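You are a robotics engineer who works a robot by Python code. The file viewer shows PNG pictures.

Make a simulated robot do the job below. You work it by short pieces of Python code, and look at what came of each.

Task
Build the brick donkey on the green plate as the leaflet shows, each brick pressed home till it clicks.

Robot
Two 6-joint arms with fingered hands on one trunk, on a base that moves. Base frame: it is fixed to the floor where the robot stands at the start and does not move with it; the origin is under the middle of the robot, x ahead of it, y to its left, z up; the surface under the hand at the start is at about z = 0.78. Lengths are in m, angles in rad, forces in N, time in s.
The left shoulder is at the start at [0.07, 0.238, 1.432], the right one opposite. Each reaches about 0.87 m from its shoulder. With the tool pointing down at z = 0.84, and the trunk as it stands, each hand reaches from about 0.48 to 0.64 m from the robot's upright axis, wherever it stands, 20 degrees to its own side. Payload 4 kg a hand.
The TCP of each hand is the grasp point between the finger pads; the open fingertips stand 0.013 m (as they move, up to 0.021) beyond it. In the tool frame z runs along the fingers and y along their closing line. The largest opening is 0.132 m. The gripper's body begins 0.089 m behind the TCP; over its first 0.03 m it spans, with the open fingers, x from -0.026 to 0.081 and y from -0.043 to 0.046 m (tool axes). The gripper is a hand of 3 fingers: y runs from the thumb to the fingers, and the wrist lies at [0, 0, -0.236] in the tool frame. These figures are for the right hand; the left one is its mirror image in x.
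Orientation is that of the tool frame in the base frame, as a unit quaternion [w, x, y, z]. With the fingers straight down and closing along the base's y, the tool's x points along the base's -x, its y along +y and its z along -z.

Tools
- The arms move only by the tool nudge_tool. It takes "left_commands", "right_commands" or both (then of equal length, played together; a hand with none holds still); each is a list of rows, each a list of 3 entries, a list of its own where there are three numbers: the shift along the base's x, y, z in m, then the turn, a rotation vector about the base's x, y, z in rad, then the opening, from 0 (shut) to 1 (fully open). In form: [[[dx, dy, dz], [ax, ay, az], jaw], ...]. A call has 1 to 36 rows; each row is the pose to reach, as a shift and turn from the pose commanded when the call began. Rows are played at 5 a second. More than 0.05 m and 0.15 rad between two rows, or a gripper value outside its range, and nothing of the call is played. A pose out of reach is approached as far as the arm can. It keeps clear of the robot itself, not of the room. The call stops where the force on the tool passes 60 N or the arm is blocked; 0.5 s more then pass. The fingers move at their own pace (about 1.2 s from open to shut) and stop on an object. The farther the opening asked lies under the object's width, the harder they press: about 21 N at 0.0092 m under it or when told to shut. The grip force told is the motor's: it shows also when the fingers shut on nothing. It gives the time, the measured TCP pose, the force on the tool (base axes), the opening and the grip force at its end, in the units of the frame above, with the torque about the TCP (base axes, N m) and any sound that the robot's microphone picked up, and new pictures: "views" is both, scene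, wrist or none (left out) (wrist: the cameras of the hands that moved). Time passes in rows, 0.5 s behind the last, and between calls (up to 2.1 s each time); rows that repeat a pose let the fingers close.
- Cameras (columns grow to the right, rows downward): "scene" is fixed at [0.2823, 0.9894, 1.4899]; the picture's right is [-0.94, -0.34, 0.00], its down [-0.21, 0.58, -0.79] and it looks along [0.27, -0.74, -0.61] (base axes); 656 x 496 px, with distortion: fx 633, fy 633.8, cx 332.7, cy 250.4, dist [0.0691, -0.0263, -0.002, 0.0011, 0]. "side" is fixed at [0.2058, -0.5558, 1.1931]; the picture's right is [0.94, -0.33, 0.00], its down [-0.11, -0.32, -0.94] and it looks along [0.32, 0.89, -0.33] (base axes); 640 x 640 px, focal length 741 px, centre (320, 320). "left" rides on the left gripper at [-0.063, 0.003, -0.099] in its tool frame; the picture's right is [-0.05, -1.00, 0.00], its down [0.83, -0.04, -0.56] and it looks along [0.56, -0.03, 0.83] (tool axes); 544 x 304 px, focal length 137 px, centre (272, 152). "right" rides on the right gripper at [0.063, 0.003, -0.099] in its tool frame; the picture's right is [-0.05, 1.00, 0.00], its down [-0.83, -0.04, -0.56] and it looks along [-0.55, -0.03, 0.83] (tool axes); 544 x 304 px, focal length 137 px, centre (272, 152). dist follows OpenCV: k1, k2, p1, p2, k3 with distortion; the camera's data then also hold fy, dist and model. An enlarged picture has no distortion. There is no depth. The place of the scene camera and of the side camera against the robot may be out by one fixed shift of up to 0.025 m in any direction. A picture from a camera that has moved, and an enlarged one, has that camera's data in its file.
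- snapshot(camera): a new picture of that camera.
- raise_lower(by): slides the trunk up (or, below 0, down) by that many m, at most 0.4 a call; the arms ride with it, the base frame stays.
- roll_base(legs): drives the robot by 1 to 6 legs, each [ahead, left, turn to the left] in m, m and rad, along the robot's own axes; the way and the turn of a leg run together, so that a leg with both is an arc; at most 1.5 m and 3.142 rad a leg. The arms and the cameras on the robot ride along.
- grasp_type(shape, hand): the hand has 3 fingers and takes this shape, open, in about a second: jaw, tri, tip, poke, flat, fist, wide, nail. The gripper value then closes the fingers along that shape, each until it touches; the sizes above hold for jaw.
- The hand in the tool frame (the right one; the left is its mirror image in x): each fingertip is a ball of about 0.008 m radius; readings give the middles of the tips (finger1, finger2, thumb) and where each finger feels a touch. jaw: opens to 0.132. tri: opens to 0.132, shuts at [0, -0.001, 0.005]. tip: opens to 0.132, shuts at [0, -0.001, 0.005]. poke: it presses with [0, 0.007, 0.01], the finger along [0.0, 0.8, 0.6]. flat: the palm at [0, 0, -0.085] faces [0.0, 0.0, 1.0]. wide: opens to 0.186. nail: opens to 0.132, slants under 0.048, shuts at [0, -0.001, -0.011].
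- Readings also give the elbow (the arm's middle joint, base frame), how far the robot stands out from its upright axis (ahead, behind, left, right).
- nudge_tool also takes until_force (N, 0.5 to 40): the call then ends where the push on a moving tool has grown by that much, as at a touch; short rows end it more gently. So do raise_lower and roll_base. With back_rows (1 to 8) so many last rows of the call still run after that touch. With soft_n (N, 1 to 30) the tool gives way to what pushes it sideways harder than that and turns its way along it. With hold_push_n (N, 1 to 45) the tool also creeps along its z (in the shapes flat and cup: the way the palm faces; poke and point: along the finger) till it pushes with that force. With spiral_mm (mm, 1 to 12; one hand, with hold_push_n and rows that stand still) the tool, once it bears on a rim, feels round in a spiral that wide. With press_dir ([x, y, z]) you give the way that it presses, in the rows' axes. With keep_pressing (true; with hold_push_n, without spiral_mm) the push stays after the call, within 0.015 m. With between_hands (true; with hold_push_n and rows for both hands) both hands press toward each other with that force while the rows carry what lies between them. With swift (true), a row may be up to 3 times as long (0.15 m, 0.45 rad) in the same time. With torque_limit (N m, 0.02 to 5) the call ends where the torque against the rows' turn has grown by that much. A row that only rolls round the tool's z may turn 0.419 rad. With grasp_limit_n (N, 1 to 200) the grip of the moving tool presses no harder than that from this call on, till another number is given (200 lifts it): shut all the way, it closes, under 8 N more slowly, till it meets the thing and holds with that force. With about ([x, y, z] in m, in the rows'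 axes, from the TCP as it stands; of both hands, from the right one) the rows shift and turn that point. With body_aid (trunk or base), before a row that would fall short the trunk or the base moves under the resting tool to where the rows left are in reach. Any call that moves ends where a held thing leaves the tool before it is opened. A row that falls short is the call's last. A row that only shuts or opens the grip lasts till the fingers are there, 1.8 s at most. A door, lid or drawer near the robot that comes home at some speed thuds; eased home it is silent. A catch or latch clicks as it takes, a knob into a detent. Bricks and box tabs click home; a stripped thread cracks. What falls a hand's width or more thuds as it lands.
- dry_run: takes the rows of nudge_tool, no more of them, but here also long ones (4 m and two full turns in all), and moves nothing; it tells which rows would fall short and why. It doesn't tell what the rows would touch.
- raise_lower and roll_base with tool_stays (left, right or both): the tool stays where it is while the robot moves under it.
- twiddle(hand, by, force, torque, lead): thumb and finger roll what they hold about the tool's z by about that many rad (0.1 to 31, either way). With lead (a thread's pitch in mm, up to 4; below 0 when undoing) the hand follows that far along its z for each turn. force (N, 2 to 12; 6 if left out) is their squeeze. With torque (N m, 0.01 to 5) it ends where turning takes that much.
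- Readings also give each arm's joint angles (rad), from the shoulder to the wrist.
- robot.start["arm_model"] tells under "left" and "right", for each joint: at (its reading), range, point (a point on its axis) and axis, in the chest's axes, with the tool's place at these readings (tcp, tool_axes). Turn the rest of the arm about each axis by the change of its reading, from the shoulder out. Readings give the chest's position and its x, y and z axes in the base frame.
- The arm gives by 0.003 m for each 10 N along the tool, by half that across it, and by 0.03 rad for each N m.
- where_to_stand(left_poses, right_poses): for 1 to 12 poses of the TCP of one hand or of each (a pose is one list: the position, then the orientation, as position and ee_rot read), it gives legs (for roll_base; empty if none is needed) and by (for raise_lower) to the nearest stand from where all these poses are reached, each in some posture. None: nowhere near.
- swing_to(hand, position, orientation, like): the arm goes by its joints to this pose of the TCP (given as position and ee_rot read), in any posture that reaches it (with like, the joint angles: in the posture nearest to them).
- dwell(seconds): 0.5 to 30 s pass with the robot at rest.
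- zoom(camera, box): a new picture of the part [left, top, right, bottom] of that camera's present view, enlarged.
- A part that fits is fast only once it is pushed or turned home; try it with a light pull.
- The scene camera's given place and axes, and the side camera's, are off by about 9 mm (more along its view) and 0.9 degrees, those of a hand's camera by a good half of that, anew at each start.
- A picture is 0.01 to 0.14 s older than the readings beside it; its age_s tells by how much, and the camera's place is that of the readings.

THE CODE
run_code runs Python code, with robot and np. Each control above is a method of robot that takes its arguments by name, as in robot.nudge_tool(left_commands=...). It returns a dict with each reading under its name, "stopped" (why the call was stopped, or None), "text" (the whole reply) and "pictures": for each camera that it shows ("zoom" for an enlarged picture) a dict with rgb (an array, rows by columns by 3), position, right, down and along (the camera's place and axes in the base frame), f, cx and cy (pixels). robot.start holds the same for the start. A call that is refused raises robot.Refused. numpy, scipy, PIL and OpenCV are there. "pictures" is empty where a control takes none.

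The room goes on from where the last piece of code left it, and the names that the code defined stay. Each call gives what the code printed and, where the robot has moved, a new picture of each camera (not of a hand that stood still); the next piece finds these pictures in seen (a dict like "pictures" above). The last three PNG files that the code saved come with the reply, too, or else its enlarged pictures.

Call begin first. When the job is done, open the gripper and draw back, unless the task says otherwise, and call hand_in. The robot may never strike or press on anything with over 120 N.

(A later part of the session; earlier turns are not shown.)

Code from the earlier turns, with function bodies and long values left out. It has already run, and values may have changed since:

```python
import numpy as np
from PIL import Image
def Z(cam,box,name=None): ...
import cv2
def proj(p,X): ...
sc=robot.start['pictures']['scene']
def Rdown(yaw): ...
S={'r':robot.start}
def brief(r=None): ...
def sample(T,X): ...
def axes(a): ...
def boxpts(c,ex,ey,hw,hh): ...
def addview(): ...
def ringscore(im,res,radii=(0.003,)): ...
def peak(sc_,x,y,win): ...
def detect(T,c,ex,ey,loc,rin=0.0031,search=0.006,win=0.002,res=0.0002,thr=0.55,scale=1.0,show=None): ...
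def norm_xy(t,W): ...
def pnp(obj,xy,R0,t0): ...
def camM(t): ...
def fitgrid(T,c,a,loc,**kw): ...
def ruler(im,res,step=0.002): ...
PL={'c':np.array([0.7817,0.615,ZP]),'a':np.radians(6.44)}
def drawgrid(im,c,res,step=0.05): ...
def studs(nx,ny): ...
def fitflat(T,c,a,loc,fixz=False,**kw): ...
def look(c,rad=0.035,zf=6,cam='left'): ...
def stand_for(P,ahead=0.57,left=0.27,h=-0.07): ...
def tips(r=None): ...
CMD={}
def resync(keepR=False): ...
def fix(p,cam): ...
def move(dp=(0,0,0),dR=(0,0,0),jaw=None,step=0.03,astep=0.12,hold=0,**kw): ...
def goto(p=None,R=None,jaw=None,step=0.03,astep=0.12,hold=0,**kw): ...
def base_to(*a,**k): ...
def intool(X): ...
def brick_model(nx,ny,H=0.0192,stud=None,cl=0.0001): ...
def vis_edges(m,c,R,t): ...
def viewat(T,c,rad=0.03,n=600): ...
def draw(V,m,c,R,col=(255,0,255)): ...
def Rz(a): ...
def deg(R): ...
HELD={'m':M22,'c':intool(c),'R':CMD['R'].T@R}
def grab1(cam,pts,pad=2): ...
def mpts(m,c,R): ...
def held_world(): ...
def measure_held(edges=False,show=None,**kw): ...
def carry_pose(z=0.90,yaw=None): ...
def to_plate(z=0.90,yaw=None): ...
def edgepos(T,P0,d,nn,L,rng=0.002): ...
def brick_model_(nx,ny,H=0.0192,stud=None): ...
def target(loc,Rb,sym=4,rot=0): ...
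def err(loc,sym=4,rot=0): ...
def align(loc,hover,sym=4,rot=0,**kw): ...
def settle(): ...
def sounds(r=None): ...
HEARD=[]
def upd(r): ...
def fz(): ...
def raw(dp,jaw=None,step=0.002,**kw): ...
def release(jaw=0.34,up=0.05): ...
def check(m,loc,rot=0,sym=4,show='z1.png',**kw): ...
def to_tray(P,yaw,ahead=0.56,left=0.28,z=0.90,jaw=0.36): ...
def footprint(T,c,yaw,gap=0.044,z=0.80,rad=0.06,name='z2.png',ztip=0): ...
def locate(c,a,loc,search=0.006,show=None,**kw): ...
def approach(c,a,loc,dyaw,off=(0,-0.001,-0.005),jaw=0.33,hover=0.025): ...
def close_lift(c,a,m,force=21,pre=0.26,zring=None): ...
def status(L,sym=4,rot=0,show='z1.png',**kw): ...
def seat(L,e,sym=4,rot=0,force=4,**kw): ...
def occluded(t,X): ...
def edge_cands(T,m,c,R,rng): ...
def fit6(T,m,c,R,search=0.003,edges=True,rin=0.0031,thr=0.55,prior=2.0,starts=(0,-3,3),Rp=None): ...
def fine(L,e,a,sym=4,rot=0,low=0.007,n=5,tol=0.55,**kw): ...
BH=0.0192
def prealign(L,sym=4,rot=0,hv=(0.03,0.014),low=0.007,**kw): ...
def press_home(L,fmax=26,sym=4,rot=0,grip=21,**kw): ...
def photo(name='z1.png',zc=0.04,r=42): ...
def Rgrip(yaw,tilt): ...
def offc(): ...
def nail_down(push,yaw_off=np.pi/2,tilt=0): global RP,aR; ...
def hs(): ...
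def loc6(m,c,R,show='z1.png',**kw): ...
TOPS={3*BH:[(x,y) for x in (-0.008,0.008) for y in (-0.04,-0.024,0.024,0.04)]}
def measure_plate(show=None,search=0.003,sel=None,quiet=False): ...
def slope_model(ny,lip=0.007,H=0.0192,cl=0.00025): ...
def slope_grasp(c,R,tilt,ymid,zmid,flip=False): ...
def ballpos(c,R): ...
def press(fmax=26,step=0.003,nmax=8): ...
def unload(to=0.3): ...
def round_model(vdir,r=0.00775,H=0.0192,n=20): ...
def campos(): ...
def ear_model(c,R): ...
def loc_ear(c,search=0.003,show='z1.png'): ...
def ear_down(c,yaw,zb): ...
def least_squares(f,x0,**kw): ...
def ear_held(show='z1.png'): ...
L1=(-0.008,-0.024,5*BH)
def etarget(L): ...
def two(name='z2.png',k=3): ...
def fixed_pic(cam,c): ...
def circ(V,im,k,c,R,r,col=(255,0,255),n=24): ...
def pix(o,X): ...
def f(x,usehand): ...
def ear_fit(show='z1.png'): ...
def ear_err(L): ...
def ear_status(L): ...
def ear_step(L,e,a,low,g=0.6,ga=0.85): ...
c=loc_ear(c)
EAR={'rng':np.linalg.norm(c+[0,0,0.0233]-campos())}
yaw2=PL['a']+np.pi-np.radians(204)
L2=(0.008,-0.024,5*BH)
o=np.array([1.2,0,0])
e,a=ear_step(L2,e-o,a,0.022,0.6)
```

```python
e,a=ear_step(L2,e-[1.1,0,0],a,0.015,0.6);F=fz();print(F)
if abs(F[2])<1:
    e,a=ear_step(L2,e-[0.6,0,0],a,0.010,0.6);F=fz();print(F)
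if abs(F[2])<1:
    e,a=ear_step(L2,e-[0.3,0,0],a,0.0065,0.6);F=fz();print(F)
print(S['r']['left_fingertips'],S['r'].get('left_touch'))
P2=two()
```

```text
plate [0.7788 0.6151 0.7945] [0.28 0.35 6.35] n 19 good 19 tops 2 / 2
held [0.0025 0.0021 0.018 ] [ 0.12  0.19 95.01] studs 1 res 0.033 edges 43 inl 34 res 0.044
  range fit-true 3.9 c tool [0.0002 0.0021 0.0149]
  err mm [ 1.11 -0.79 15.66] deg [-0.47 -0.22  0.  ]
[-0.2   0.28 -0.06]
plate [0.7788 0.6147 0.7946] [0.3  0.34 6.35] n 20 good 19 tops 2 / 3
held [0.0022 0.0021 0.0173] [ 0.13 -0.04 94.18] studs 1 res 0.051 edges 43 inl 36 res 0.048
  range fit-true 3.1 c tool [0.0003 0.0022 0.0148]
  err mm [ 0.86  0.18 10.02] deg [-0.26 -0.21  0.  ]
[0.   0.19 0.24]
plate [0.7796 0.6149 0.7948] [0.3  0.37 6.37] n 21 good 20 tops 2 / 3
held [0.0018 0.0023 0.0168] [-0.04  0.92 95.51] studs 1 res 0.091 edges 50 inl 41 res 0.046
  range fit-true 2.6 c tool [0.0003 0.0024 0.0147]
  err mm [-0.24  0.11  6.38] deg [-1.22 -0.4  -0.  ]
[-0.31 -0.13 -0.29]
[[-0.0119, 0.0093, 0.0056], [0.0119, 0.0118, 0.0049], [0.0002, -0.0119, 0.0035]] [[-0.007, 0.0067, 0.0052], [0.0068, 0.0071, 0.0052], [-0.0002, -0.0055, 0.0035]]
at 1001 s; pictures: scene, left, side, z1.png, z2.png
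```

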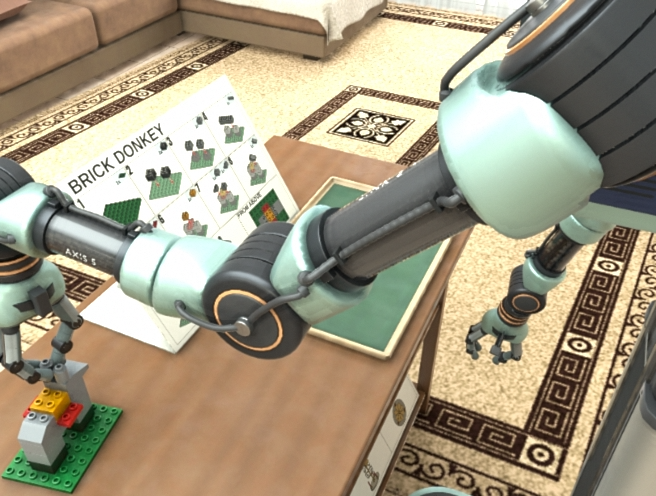

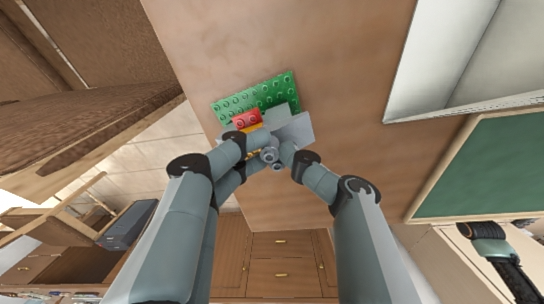

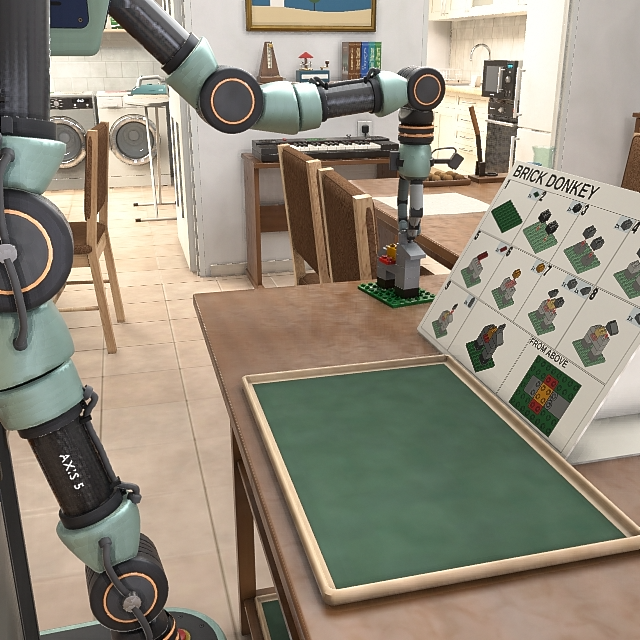

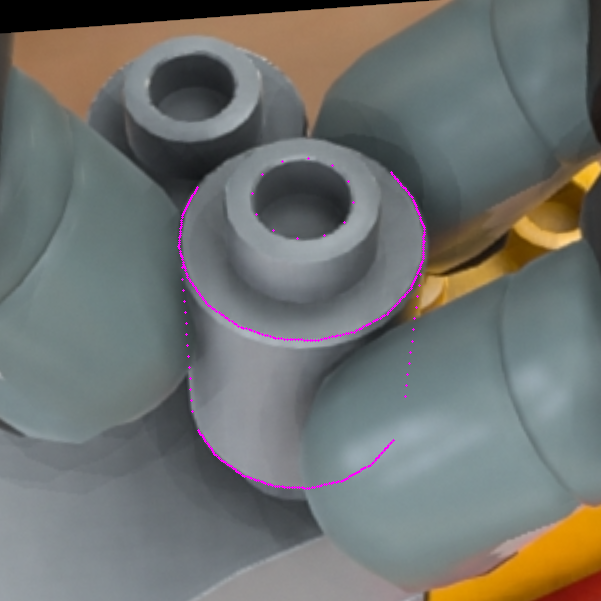

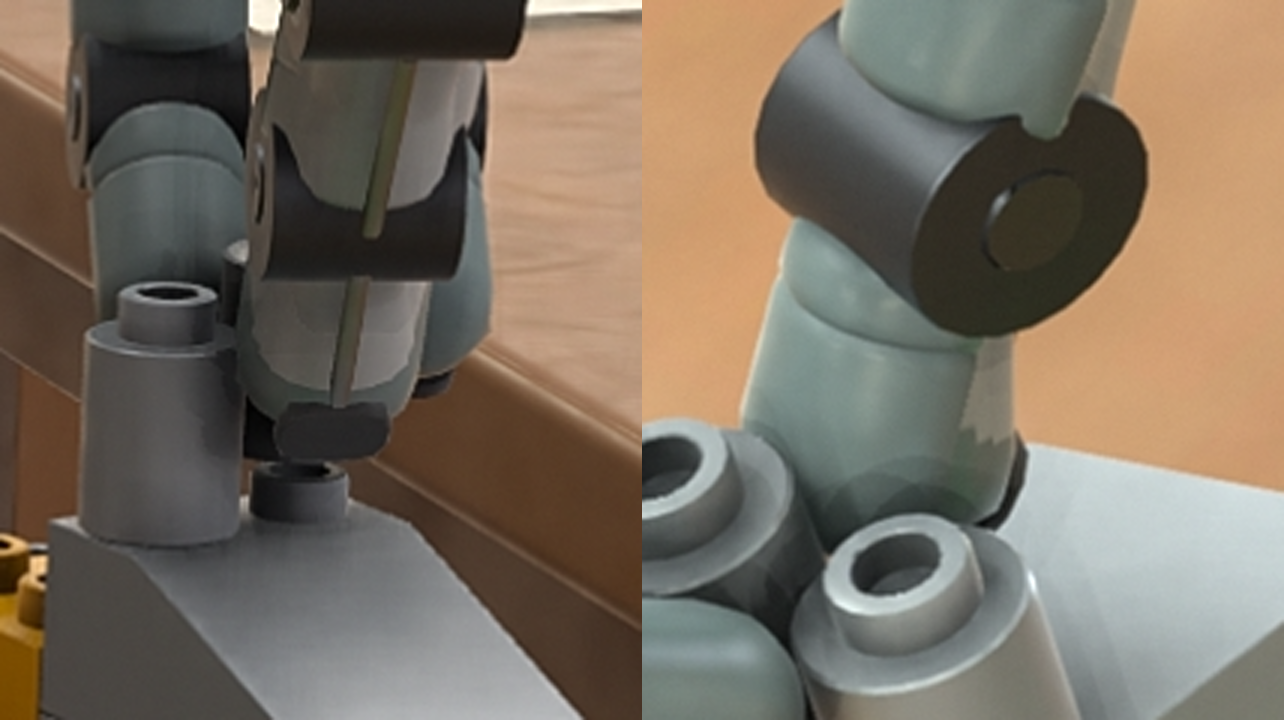

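```python
n0=len(HEARD)
move(PL['R']@np.array([0.3,-0.1,-2.3])/1000,step=0.001);print(fz());e,a=ear_status(L2)
if np.hypot(e[0],e[1])<0.8:
    move(PL['R']@np.array([-e[0]*0.5,-e[1]*0.5,-e[2]+1.5])/1000,step=0.001,until_force=2.5);brief();print(fz());e,a=ear_status(L2)
print(S['r']['left_fingertips'],S['r'].get('left_touch'))
P2=two()
```

```text
[-0.31  0.12 -0.27]
plate [0.7792 0.6145 0.7937] [0.31 0.34 6.37] n 20 good 20 tops 3 / 3
held [0.0017 0.0023 0.0165] [ 0.18  0.92 96.26] studs 1 res 0.102 edges 50 inl 39 res 0.051
  range fit-true 2.2 c tool [0.0004 0.0023 0.0147]
  err mm [0.43 0.4  5.2 ] deg [-1.23 -0.16 -0.  ]
t 1004.1 stop stopped in row 4 (left hand): the force on the tool changed by as much as was asked; the commanded pose now lies on the row's line, as far along as the tool got p [0.7901 0.5892 0.9041] yaw -17.60 zax [-0.0009  0.0204 -0.9998] F [0.5, -0.6, 1.4] T [0.02, -0.02, 0.03] gap 0.007 grip 4.0
[ 0.16 -0.24  0.66]
plate [0.7796 0.615  0.7937] [0.28 0.37 6.34] n 21 good 20 tops 2 / 3
held [0.001  0.0025 0.0147] [ 1.85  0.66 96.73] studs 1 res 0.092 edges 60 inl 55 res 0.034
  range fit-true -0.0 c tool [0.001  0.0025 0.0147]
  err mm [-0.58  1.04  3.69] deg [-0.96  1.48 -0.  ]
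[[-0.0117, 0.0113, 0.0054], [0.0119, 0.0118, 0.0049], [0.0002, -0.0119, 0.0035]] [[-0.0061, 0.0067, 0.0044], [0.007, 0.0079, 0.0052], [0.0008, -0.0044, 0.004]]
at 1005 s; pictures: scene, side, z1.png, z2.png
```

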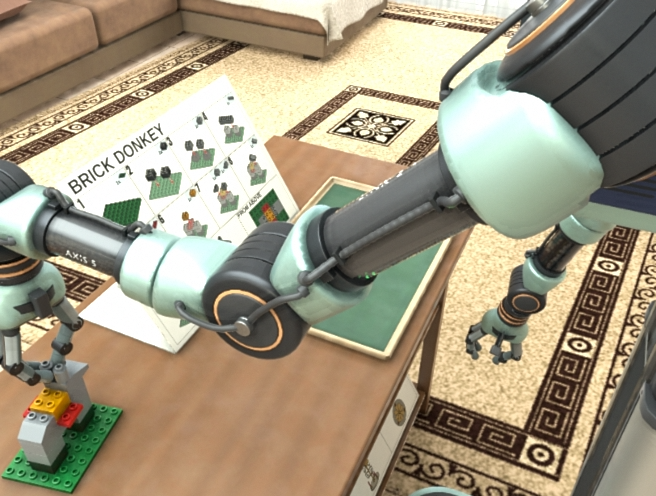

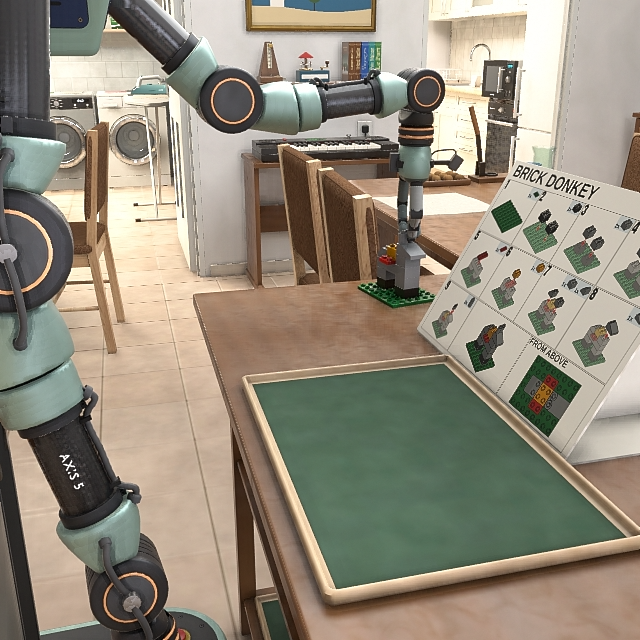

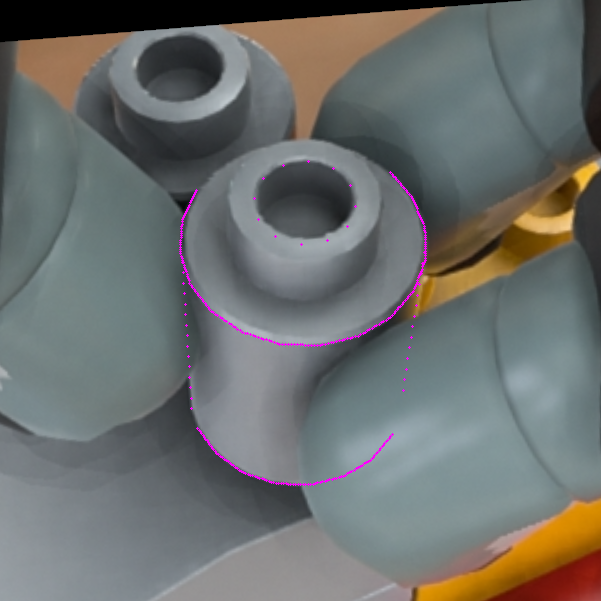

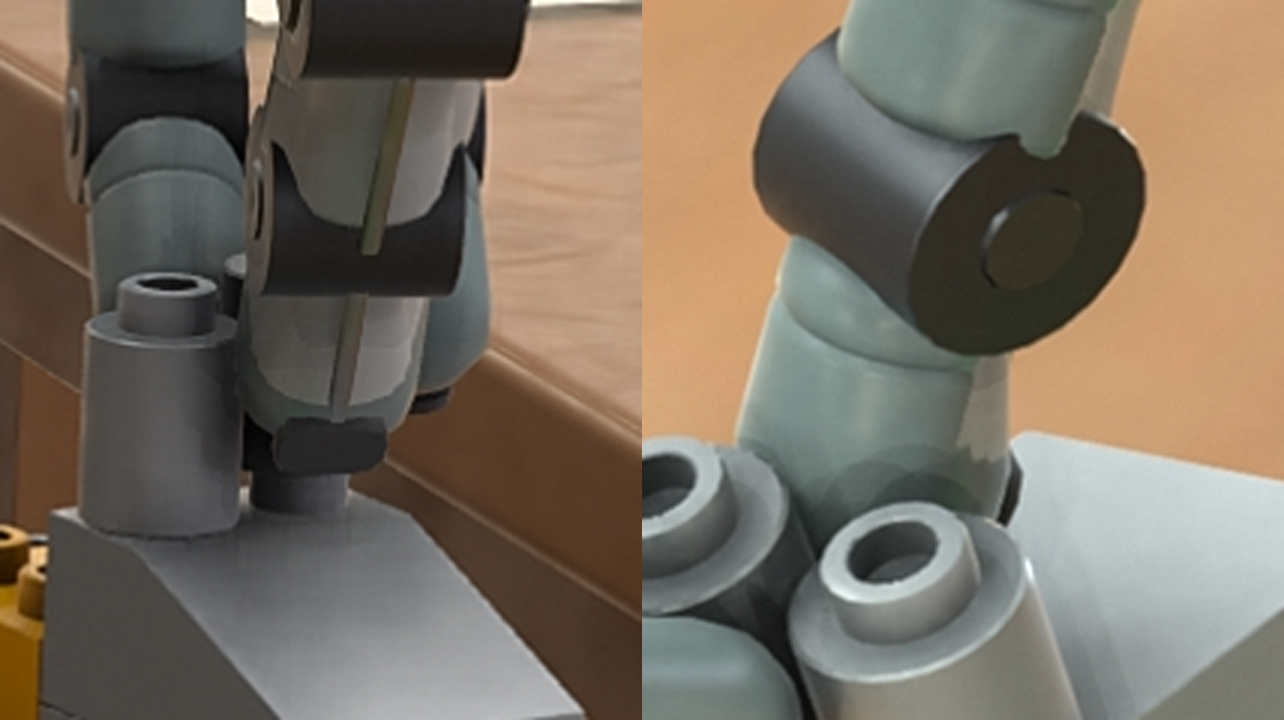

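```python
def stud_xy(T,X,search=0.002):
    idx,W=detect(T,X,PL['R'][:,0],PL['R'][:,1],np.array([[0,0,0.]]),search=search,win=0.0012,thr=0.4)
    return W[0],S['sco'][0]
def ear_pair(z0=0.004):
    E1=etarget(L1)+PL['R'][:,2]*0.0233;E2=etarget(L2)+PL['R'][:,2]*(0.0233+z0)
    Th=grab1('left',[E1,E2],pad=14);u,v=proj(sc,E1);Ts=[fix(Z('scene',[0,v-41,110,v+41]),'scene')]
    rays=[]
    for T,se in((Th,0.002),(Ts,0.002)):
        t=T[0]
        if t['cam']=='scene':
            b=np.array(S.get('scb',(0,0,0)),float)
            if not np.any(b):
                # bias seen earlier: (-138,272)/3 px of this zoom
                q=proj(t,E1)+np.array([-138,272.5])/3;d=t['along']+t['right']*(q[0]-t['cx'])/t['f']+t['down']*(q[1]-t['cy'])/t['f']
                X=t['position']+d*((E1-t['position'])@t['along']);b=E1-X
            t['position']=t['position']+b
        W1,s1=stud_xy(T,E1,0.003);t['position']=t['position']+(E1-W1)
        if t['cam']=='scene': S['scb']=b+(E1-W1)
        W2,s2=stud_xy(T,E2,0.003);d=W2-t['position'];rays.append((t['position'],d/np.linalg.norm(d)));print(t['cam'],round(s1,2),round(s2,2),(PL['R'].T@(W2-E2)*1000).round(2),end='; ')
    A=sum(np.eye(3)-np.outer(d,d) for p,d in rays);X=np.linalg.solve(A,sum((np.eye(3)-np.outer(d,d))@p for p,d in rays))
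    e=PL['R'].T@(X-etarget(L2))*1000-[0,0,23.3];print('top err',e.round(2),'miss',np.linalg.norm(np.cross(X-rays[0][0],rays[0][1]))*2000)
    Image.fromarray(Ts[0]['rgb']).save('z3.png');return e
et=ear_pair()
```

```text
left 0.91 0.89 [0.18 1.66 0.  ]; scene 0.92 0.96 [0.25 1.5  0.  ]; top err [0.21 1.6  4.08] miss 0.0858113537206115
at 1005 s; pictures: z3.png
```

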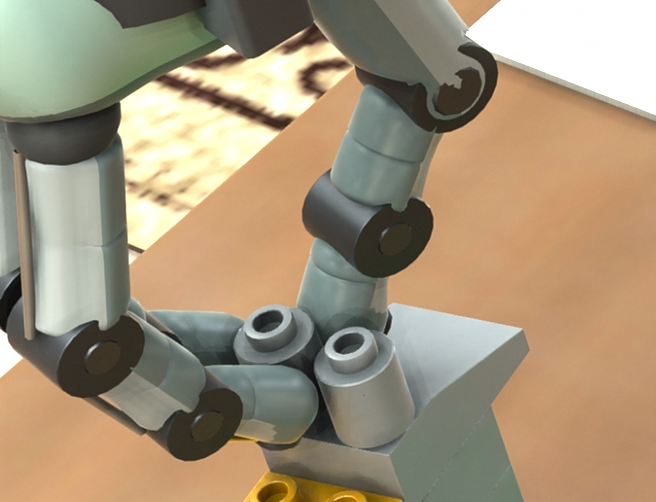

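```python
move(PL['R']@np.array([0,-0.3,1.2])/1000,step=0.001);settle();et=ear_pair(0.005)
for i in range(3):
    d=np.array([0.1,0.3,4.8])-et
    if np.hypot(d[0],d[1])<0.45: break
    move(PL['R']@(d*[0.7,0.7,0.7])/1000,step=0.001);print(fz());et=ear_pair(0.005)
e,a=ear_status(L2)
```

```text
left 0.94 0.91 [1.03 1.19 0.  ]; scene 0.92 0.97 [-0.43  2.   -0.  ]; top err [0.35 1.4  4.09] miss 0.19643782132351126
[ 0.41 -0.16  0.1 ]
left 0.92 0.92 [ 0.53 -0.03 -0.  ]; scene 0.92 0.96 [ 0.14  0.09 -0.  ]; top err [ 0.34 -0.01  4.79] miss 0.1217580431130501
plate [0.7794 0.6155 0.7947] [0.26 0.37 6.36] n 21 good 20 tops 2 / 3
held [0.0012 0.0024 0.0149] [ 2.58  0.44 99.47] studs 1 res 0.095 edges 59 inl 52 res 0.038
  range fit-true 0.1 c tool [0.0011 0.0024 0.0148]
  err mm [-0.84 -0.58  4.39] deg [-0.84  2.18  0.  ]
at 1007 s; pictures: scene, side, z3.png, z1.png
```

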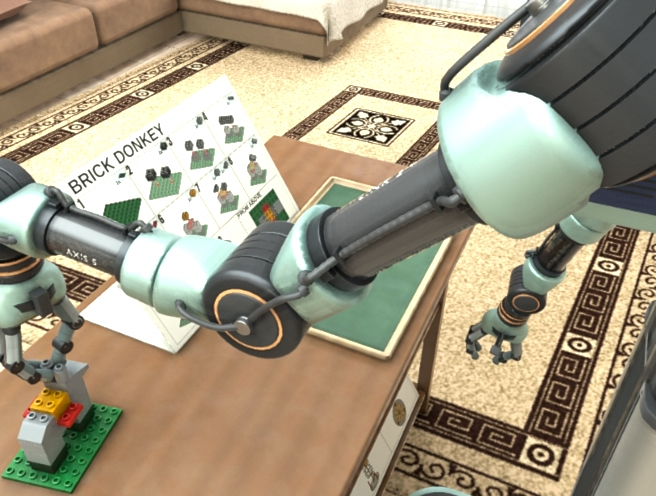

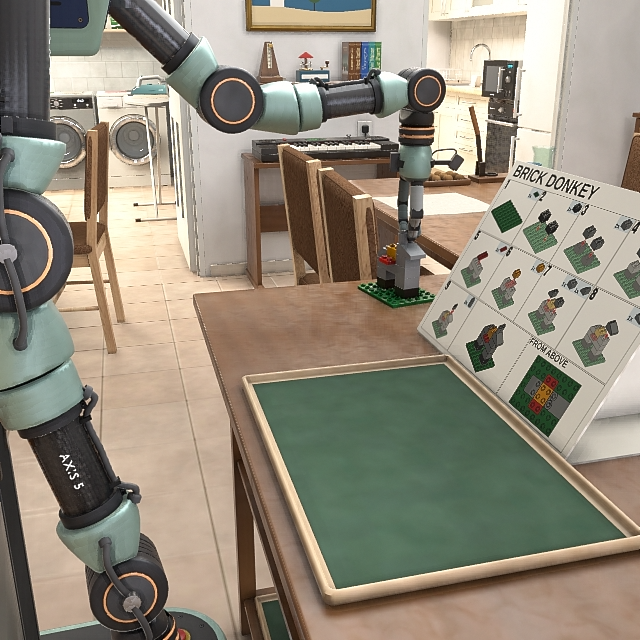

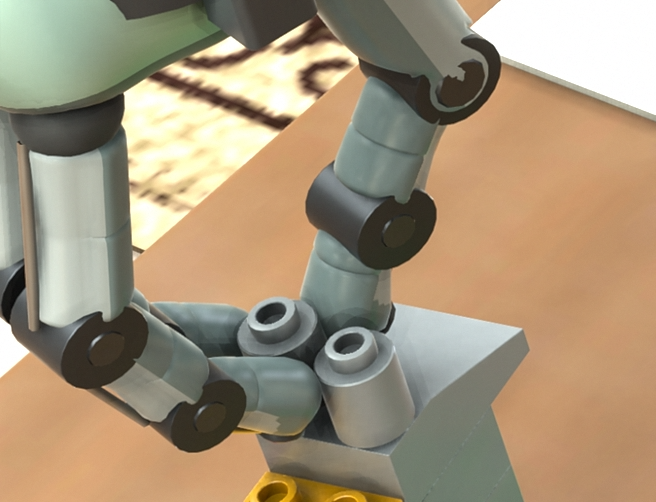

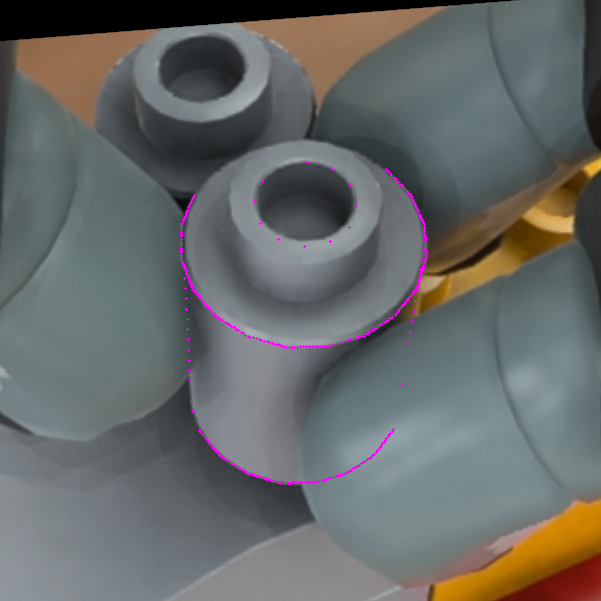

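```python
tgt=np.array([0.4,0.25])
for i in range(3):
    move(PL['R']@np.r_[(tgt-et[:2])*0.5,-1.2]/1000,step=0.001);F=fz();print('F',F);et=ear_pair(max(0,et[2]-1)/1000)
    if F[2]>1.5 or len(HEARD)>n0: break
e,a=ear_status(L2);print(S['r']['left_fingertips'],S['r'].get('left_touch'));P2=two()
```

```text
F [-0.54 -0.1  -0.05]
left 0.9 0.91 [ 1.03  0.47 -0.  ]; scene 0.91 0.96 [ 0.57  0.75 -0.  ]; top err [0.82 0.54 3.49] miss 0.0447661423699304
F [0.47 0.83 1.52]
left 0.92 0.91 [-0.49  0.21 -0.  ]; scene 0.92 0.96 [ 0.74 -0.71  0.  ]; top err [ 0.07 -0.06  3.33] miss 0.02873869187134665
plate [0.7793 0.6153 0.7941] [0.31 0.4  6.35] n 21 good 19 tops 2 / 3
held [0.0011 0.0028 0.0147] [  1.72  -0.63 100.39] studs 1 res 0.120 edges 59 inl 54 res 0.037
  range fit-true -0.1 c tool [0.0012 0.0028 0.0147]
  err mm [-0.75 -0.01  2.64] deg [ 0.2   1.35 -0.  ]
[[-0.0117, 0.0113, 0.0054], [0.0119, 0.0118, 0.0049], [0.0002, -0.0119, 0.0035]] [[-0.0057, 0.0067, 0.0043], [0.0066, 0.0084, 0.0048], [0.0003, -0.0045, 0.0044]]
at 1009 s; pictures: scene, side, z3.png, z1.png, z2.png
```

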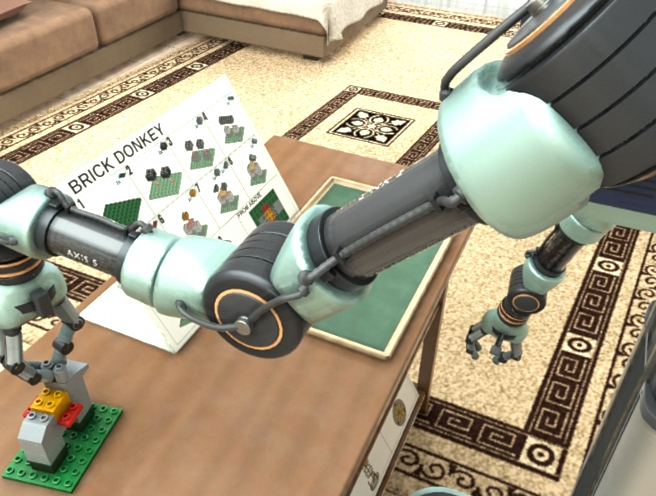

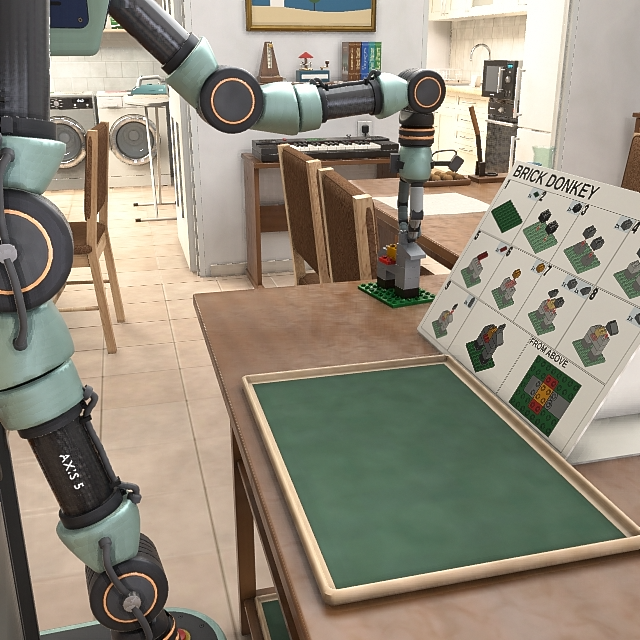

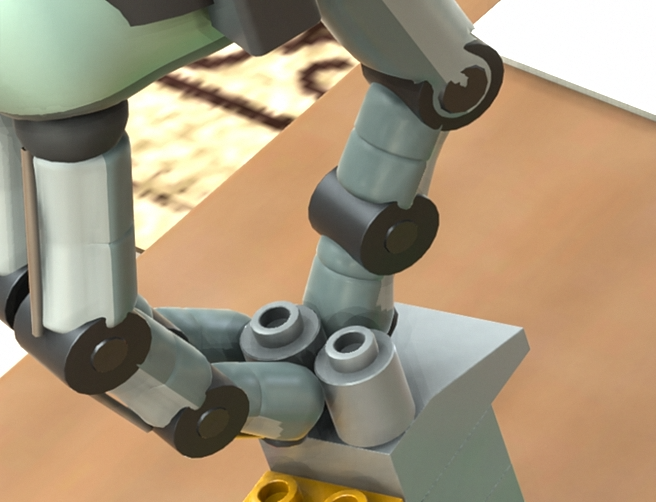

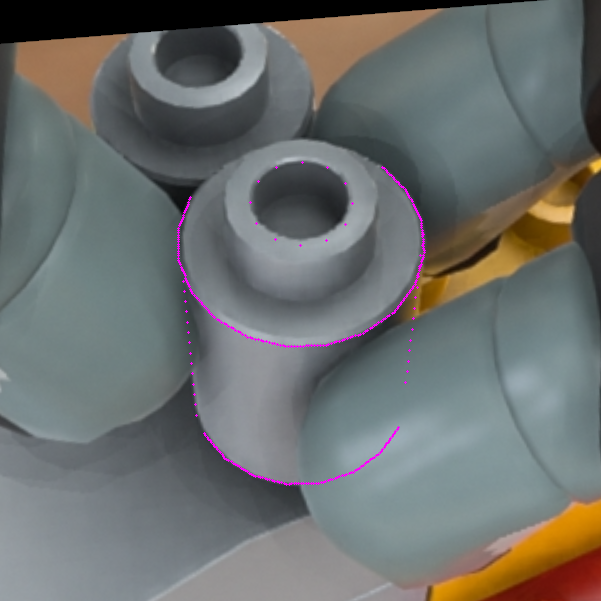

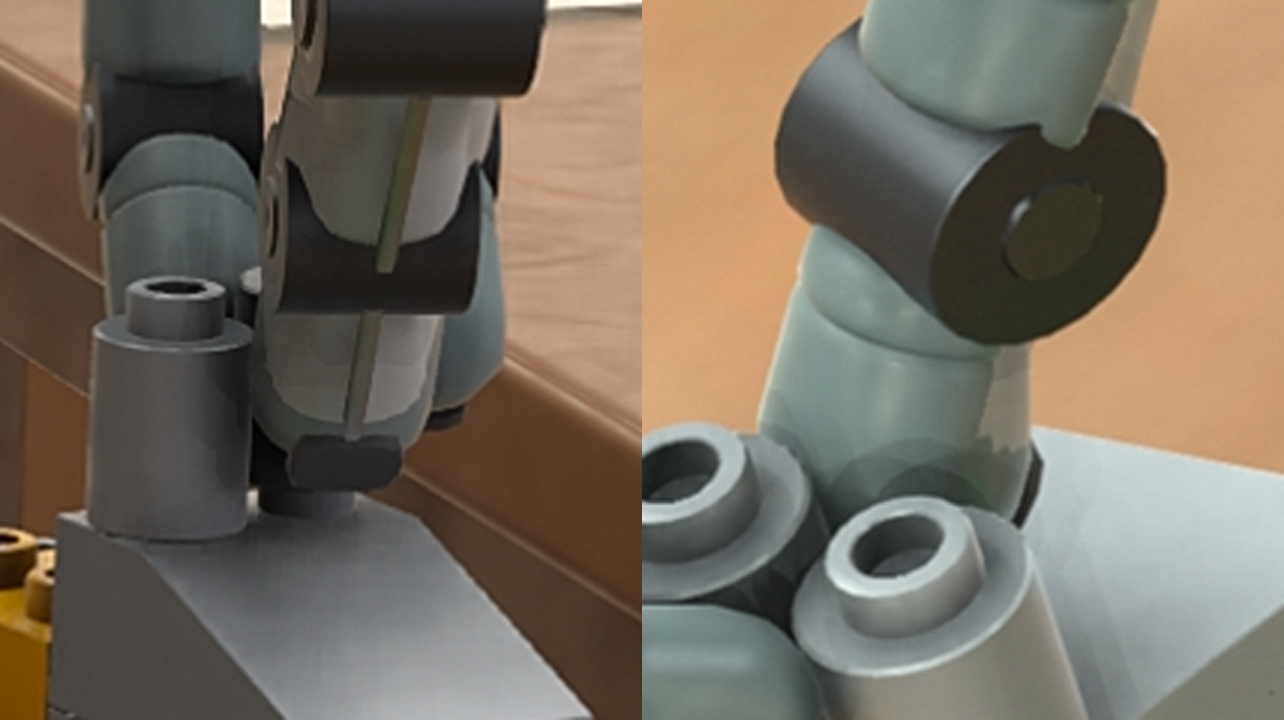

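```python
F=np.array([0.47,0.83,1.52])
for i in range(7):
    d=PL['R']@np.r_[-et[:2]*0.4,-1.4]/1000+np.array([F[0],F[1],0])*0.0002
    raw(d,step=0.001,grasp_limit_n=6);F=fz();print('F',F);resync(keepR=True);et=ear_pair(max(0,et[2]-0.7)/1000)
    if F[2]>7 or len(HEARD)>n0 or np.hypot(*et[:2])>1.8: break
brief();e,a=ear_status(L2);print(S['r']['left_fingertips'],S['r'].get('left_touch'));P2=two()
```

```text
F [-0.48  0.5   3.36]
left 0.89 0.91 [ 0.65  0.27 -0.  ]; scene 0.93 0.97 [ 0.78  0.08 -0.  ]; top err [0.7  0.2  2.75] miss 0.07597198696918625
F [0.36 0.44 2.82]
left 0.92 0.92 [ 1.45 -0.19  0.  ]; scene 0.94 0.97 [-0.14  0.79  0.  ]; top err [0.72 0.08 1.03] miss 0.13623387548218144
F [0.36 0.49 3.74]
left 0.93 0.92 [ 0.54  0.31 -0.  ]; scene 0.93 0.97 [ 0.82 -0.12  0.  ]; top err [0.66 0.16 0.59] miss 0.18043469606568815
>>> 1013.3 heard: click
F [1.11 0.85 4.61]
left 0.93 0.9 [-0.02  0.09 -0.  ]; scene 0.93 0.96 [0.09 0.01 0.  ]; top err [0.03 0.06 0.08] miss 1.0785203712715473e-05
t 1013.8 stop None p [0.7887 0.5885 0.8994] yaw -17.60 zax [-0.0003  0.0243 -0.9997] F [1.4, 1.5, 3.9] T [0.04, -0.01, 0.03] gap 0.006 grip 5.9
plate [0.778  0.6146 0.7939] [0.29 0.53 6.32] n 22 good 20 tops 2 / 3
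held [0.0011 0.0026 0.0145] [  1.61  -0.61 103.98] studs 1 res 0.121 edges 61 inl 52 res 0.028
  range fit-true -0.2 c tool [0.0013 0.0026 0.0146]
  err mm [-0.86  0.12 -0.84] deg [0.1  1.15 0.  ]
[[-0.0123, 0.0099, 0.0049], [0.0122, 0.0116, 0.0056], [0.0002, -0.0119, 0.0035]] [[-0.0063, 0.0074, 0.0055], [0.0068, 0.0072, 0.0052], [0.0001, -0.0048, 0.0045]]
at 1014 s; pictures: scene, left, side, z3.png, z1.png, z2.png
```

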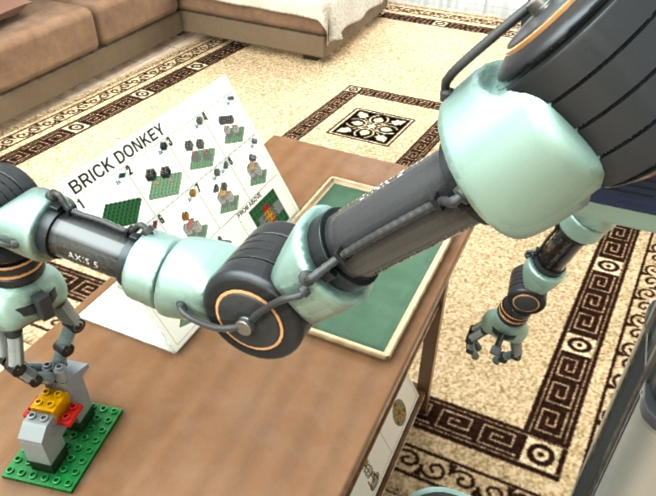

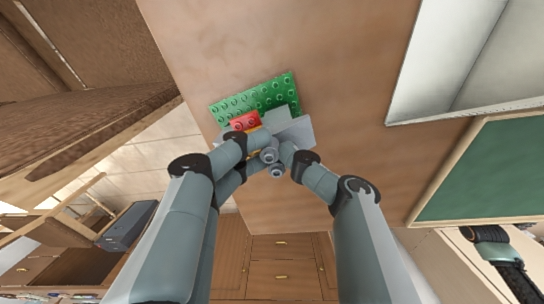

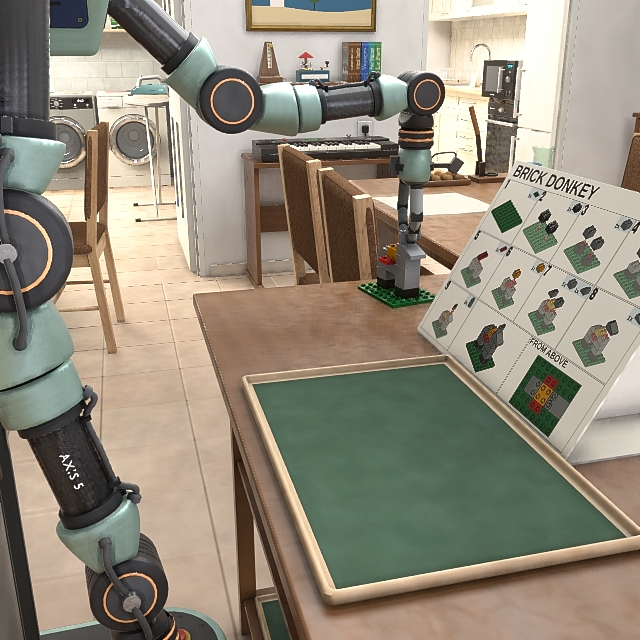

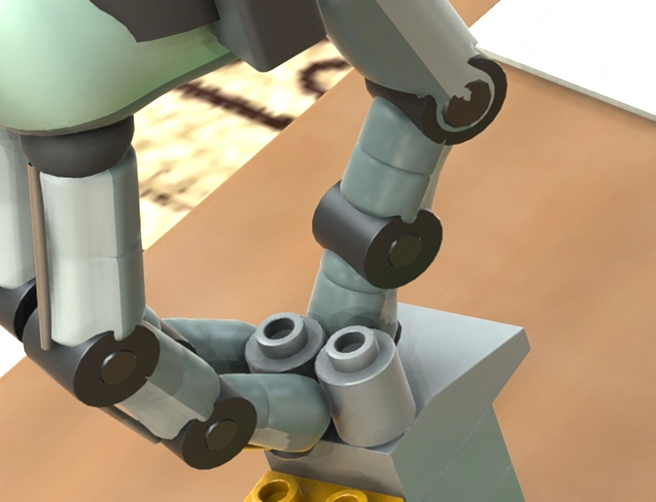

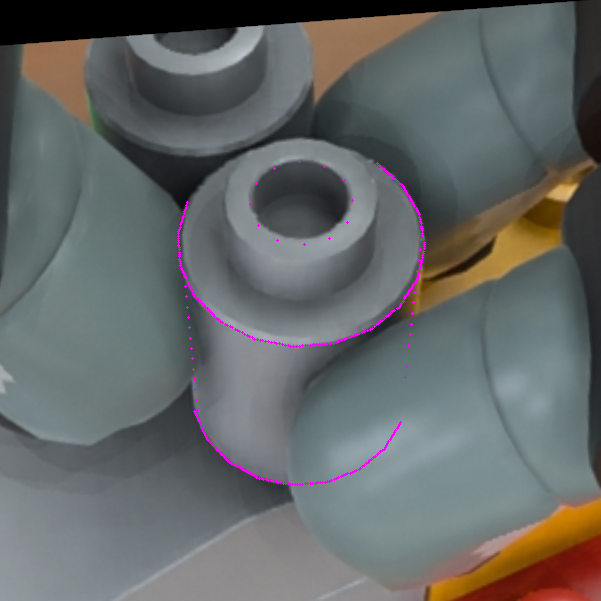

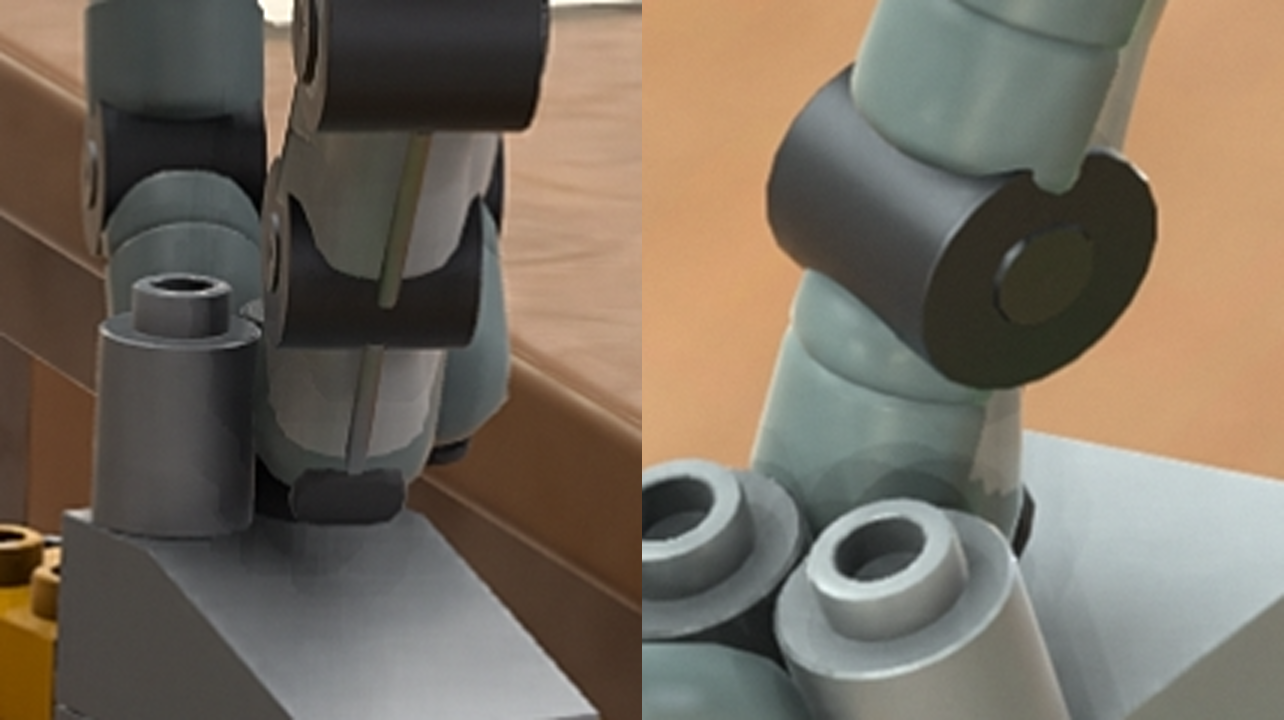

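```python
raw((0.0008,0.0004,0.0012),step=0.001);print(fz());resync(keepR=True)
unload();move(jaw=0.13,hold=1);move(jaw=0.28,hold=2);brief();print(S['r'].get('left_touch'))
move((0,0,0.025),step=0.004);brief();move((0,0,0.03),step=0.01);settle();resync()
TOPS[5*BH]=[];TOPS[6*BH]=[(-0.008,-0.024),(0.008,-0.024)]
measure_plate(search=0.004);ear_pair(0)
P2=two();photo('z1.png',zc=0.06);print(HEARD)
```

```text
[0.51 0.52 3.58]
unloaded [0.07 0.41 0.47]
t 1019.8 stop None p [0.7909 0.5884 0.9008] yaw -17.60 zax [-0.0006  0.0224 -0.9997] F [-0.4, -0.1, 0.3] T [-0.01, 0.05, 0.05] gap 0.0357 grip 0.0
None
t 1021.6 stop None p [0.7902 0.588  0.9249] yaw -17.60 zax [-0.0006  0.0224 -0.9997] F [-0.1, 1.0, -0.3] T [0.0, 0.0, 0.0] gap 0.0357 grip 0.1
plate [0.7811 0.6139 0.7936] [-0.02  0.21  6.49] n 21 good 18 tops 5 / 7
left 0.92 0.93 [0.01 0.18 0.  ]; scene 0.94 0.97 [0.   0.07 0.  ]; top err [-0.    0.14  0.04] miss 0.08781535586028599
[(253.9, 'heard: click'), (304.9, 'heard: click'), (355.6, 'heard: click'), (407.7, 'heard: click'), (595.9, 'heard: click'), (662.3, 'heard: click'), (725.0, 'heard: click'), (816.2, 'heard: click'), (880.2, 'heard: click'), (942.1, 'heard: click'), (1013.3, 'heard: click')]
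at 1023 s; pictures: scene, left, side, z3.png, z2.png, z1.png
```

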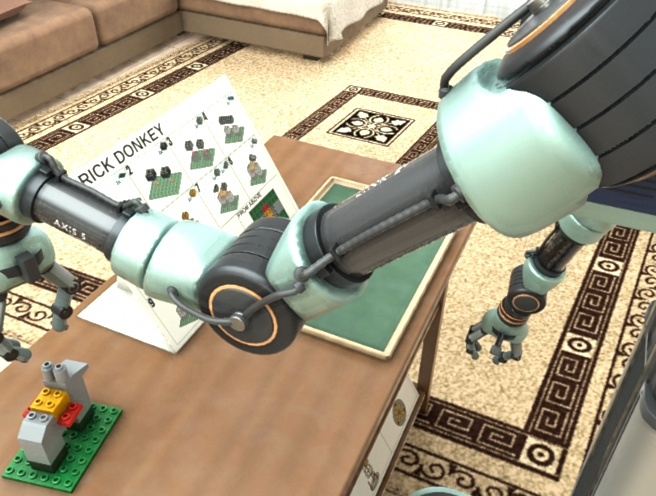

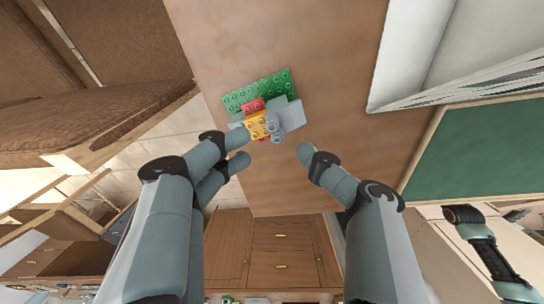

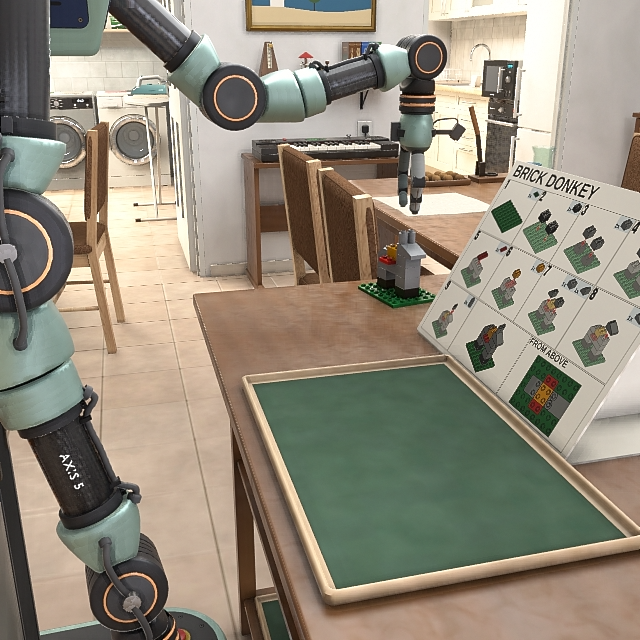

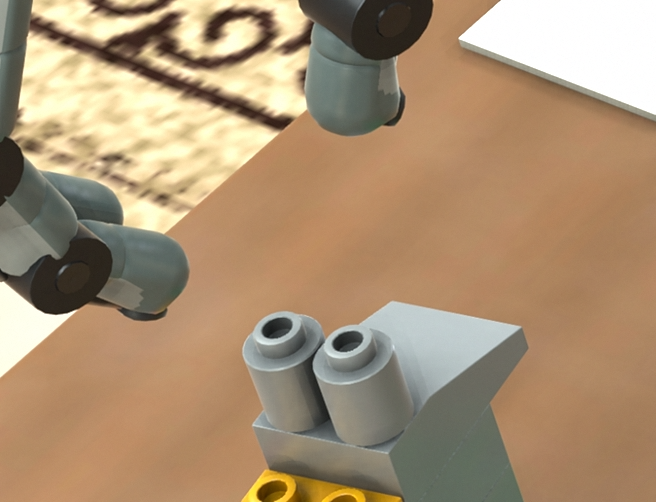

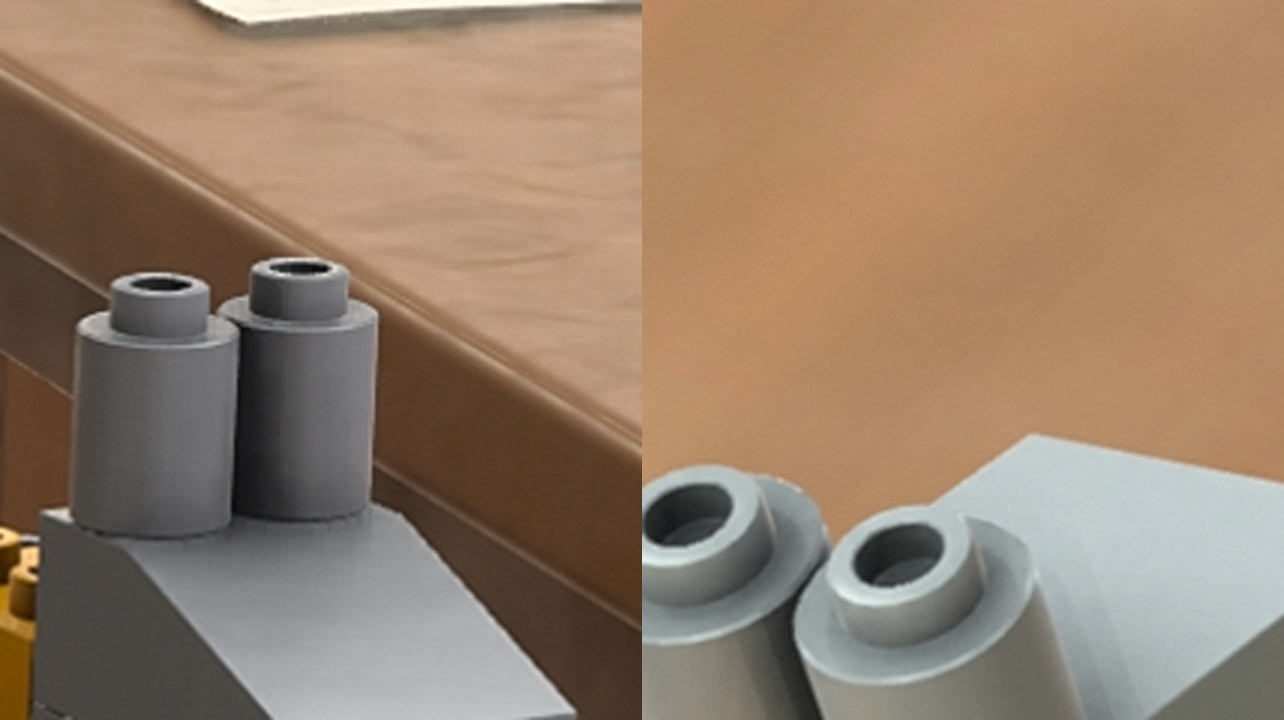

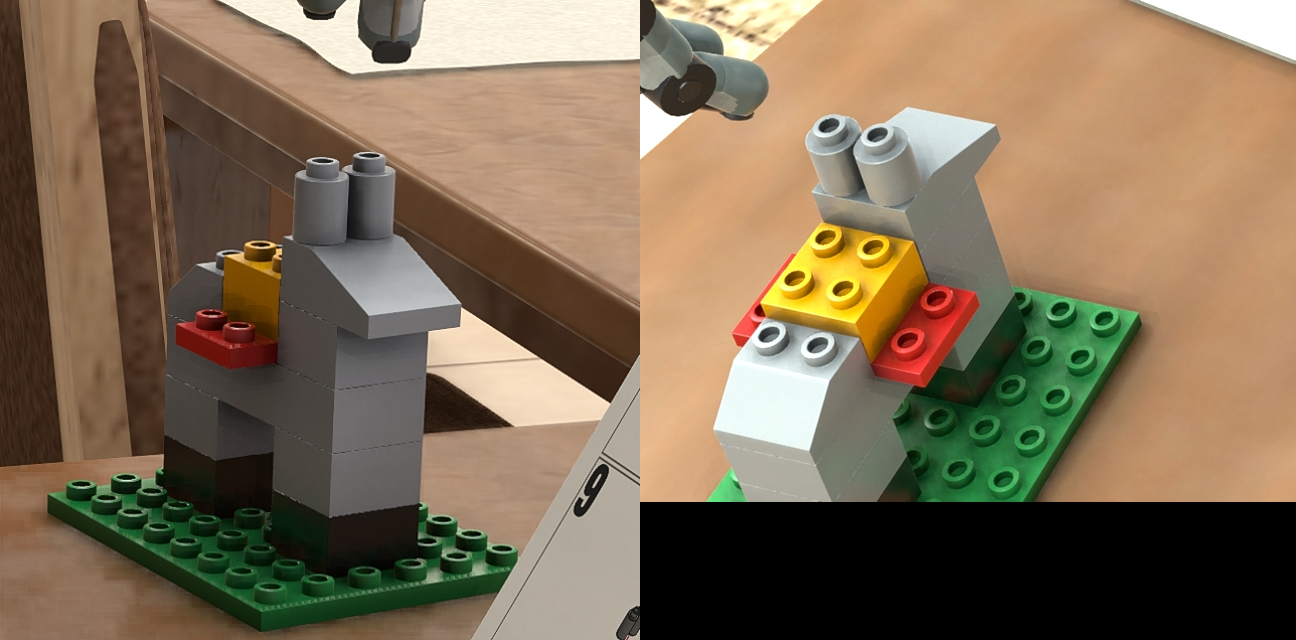

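```python
move((0,0,0.02));settle()
st=robot.start['pictures']
now={k:robot.snapshot(camera=k)['pictures'][k] for k in('scene','side')}
Image.fromarray(np.hstack([st['scene']['rgb'],now['scene']['rgb']])).save('z1.png')
Image.fromarray(np.hstack([st['side']['rgb'],now['side']['rgb']])).save('z2.png')
cr=lambda p:cv2.resize(p['rgb'][356:496,0:220],None,fx=3,fy=3,interpolation=cv2.INTER_CUBIC)
Image.fromarray(np.hstack([cr(st['scene']),cr(now['scene'])])).save('z3.png')
```

```text
at 1024 s; pictures: scene, left, side, z1.png, z2.png, z3.png
```

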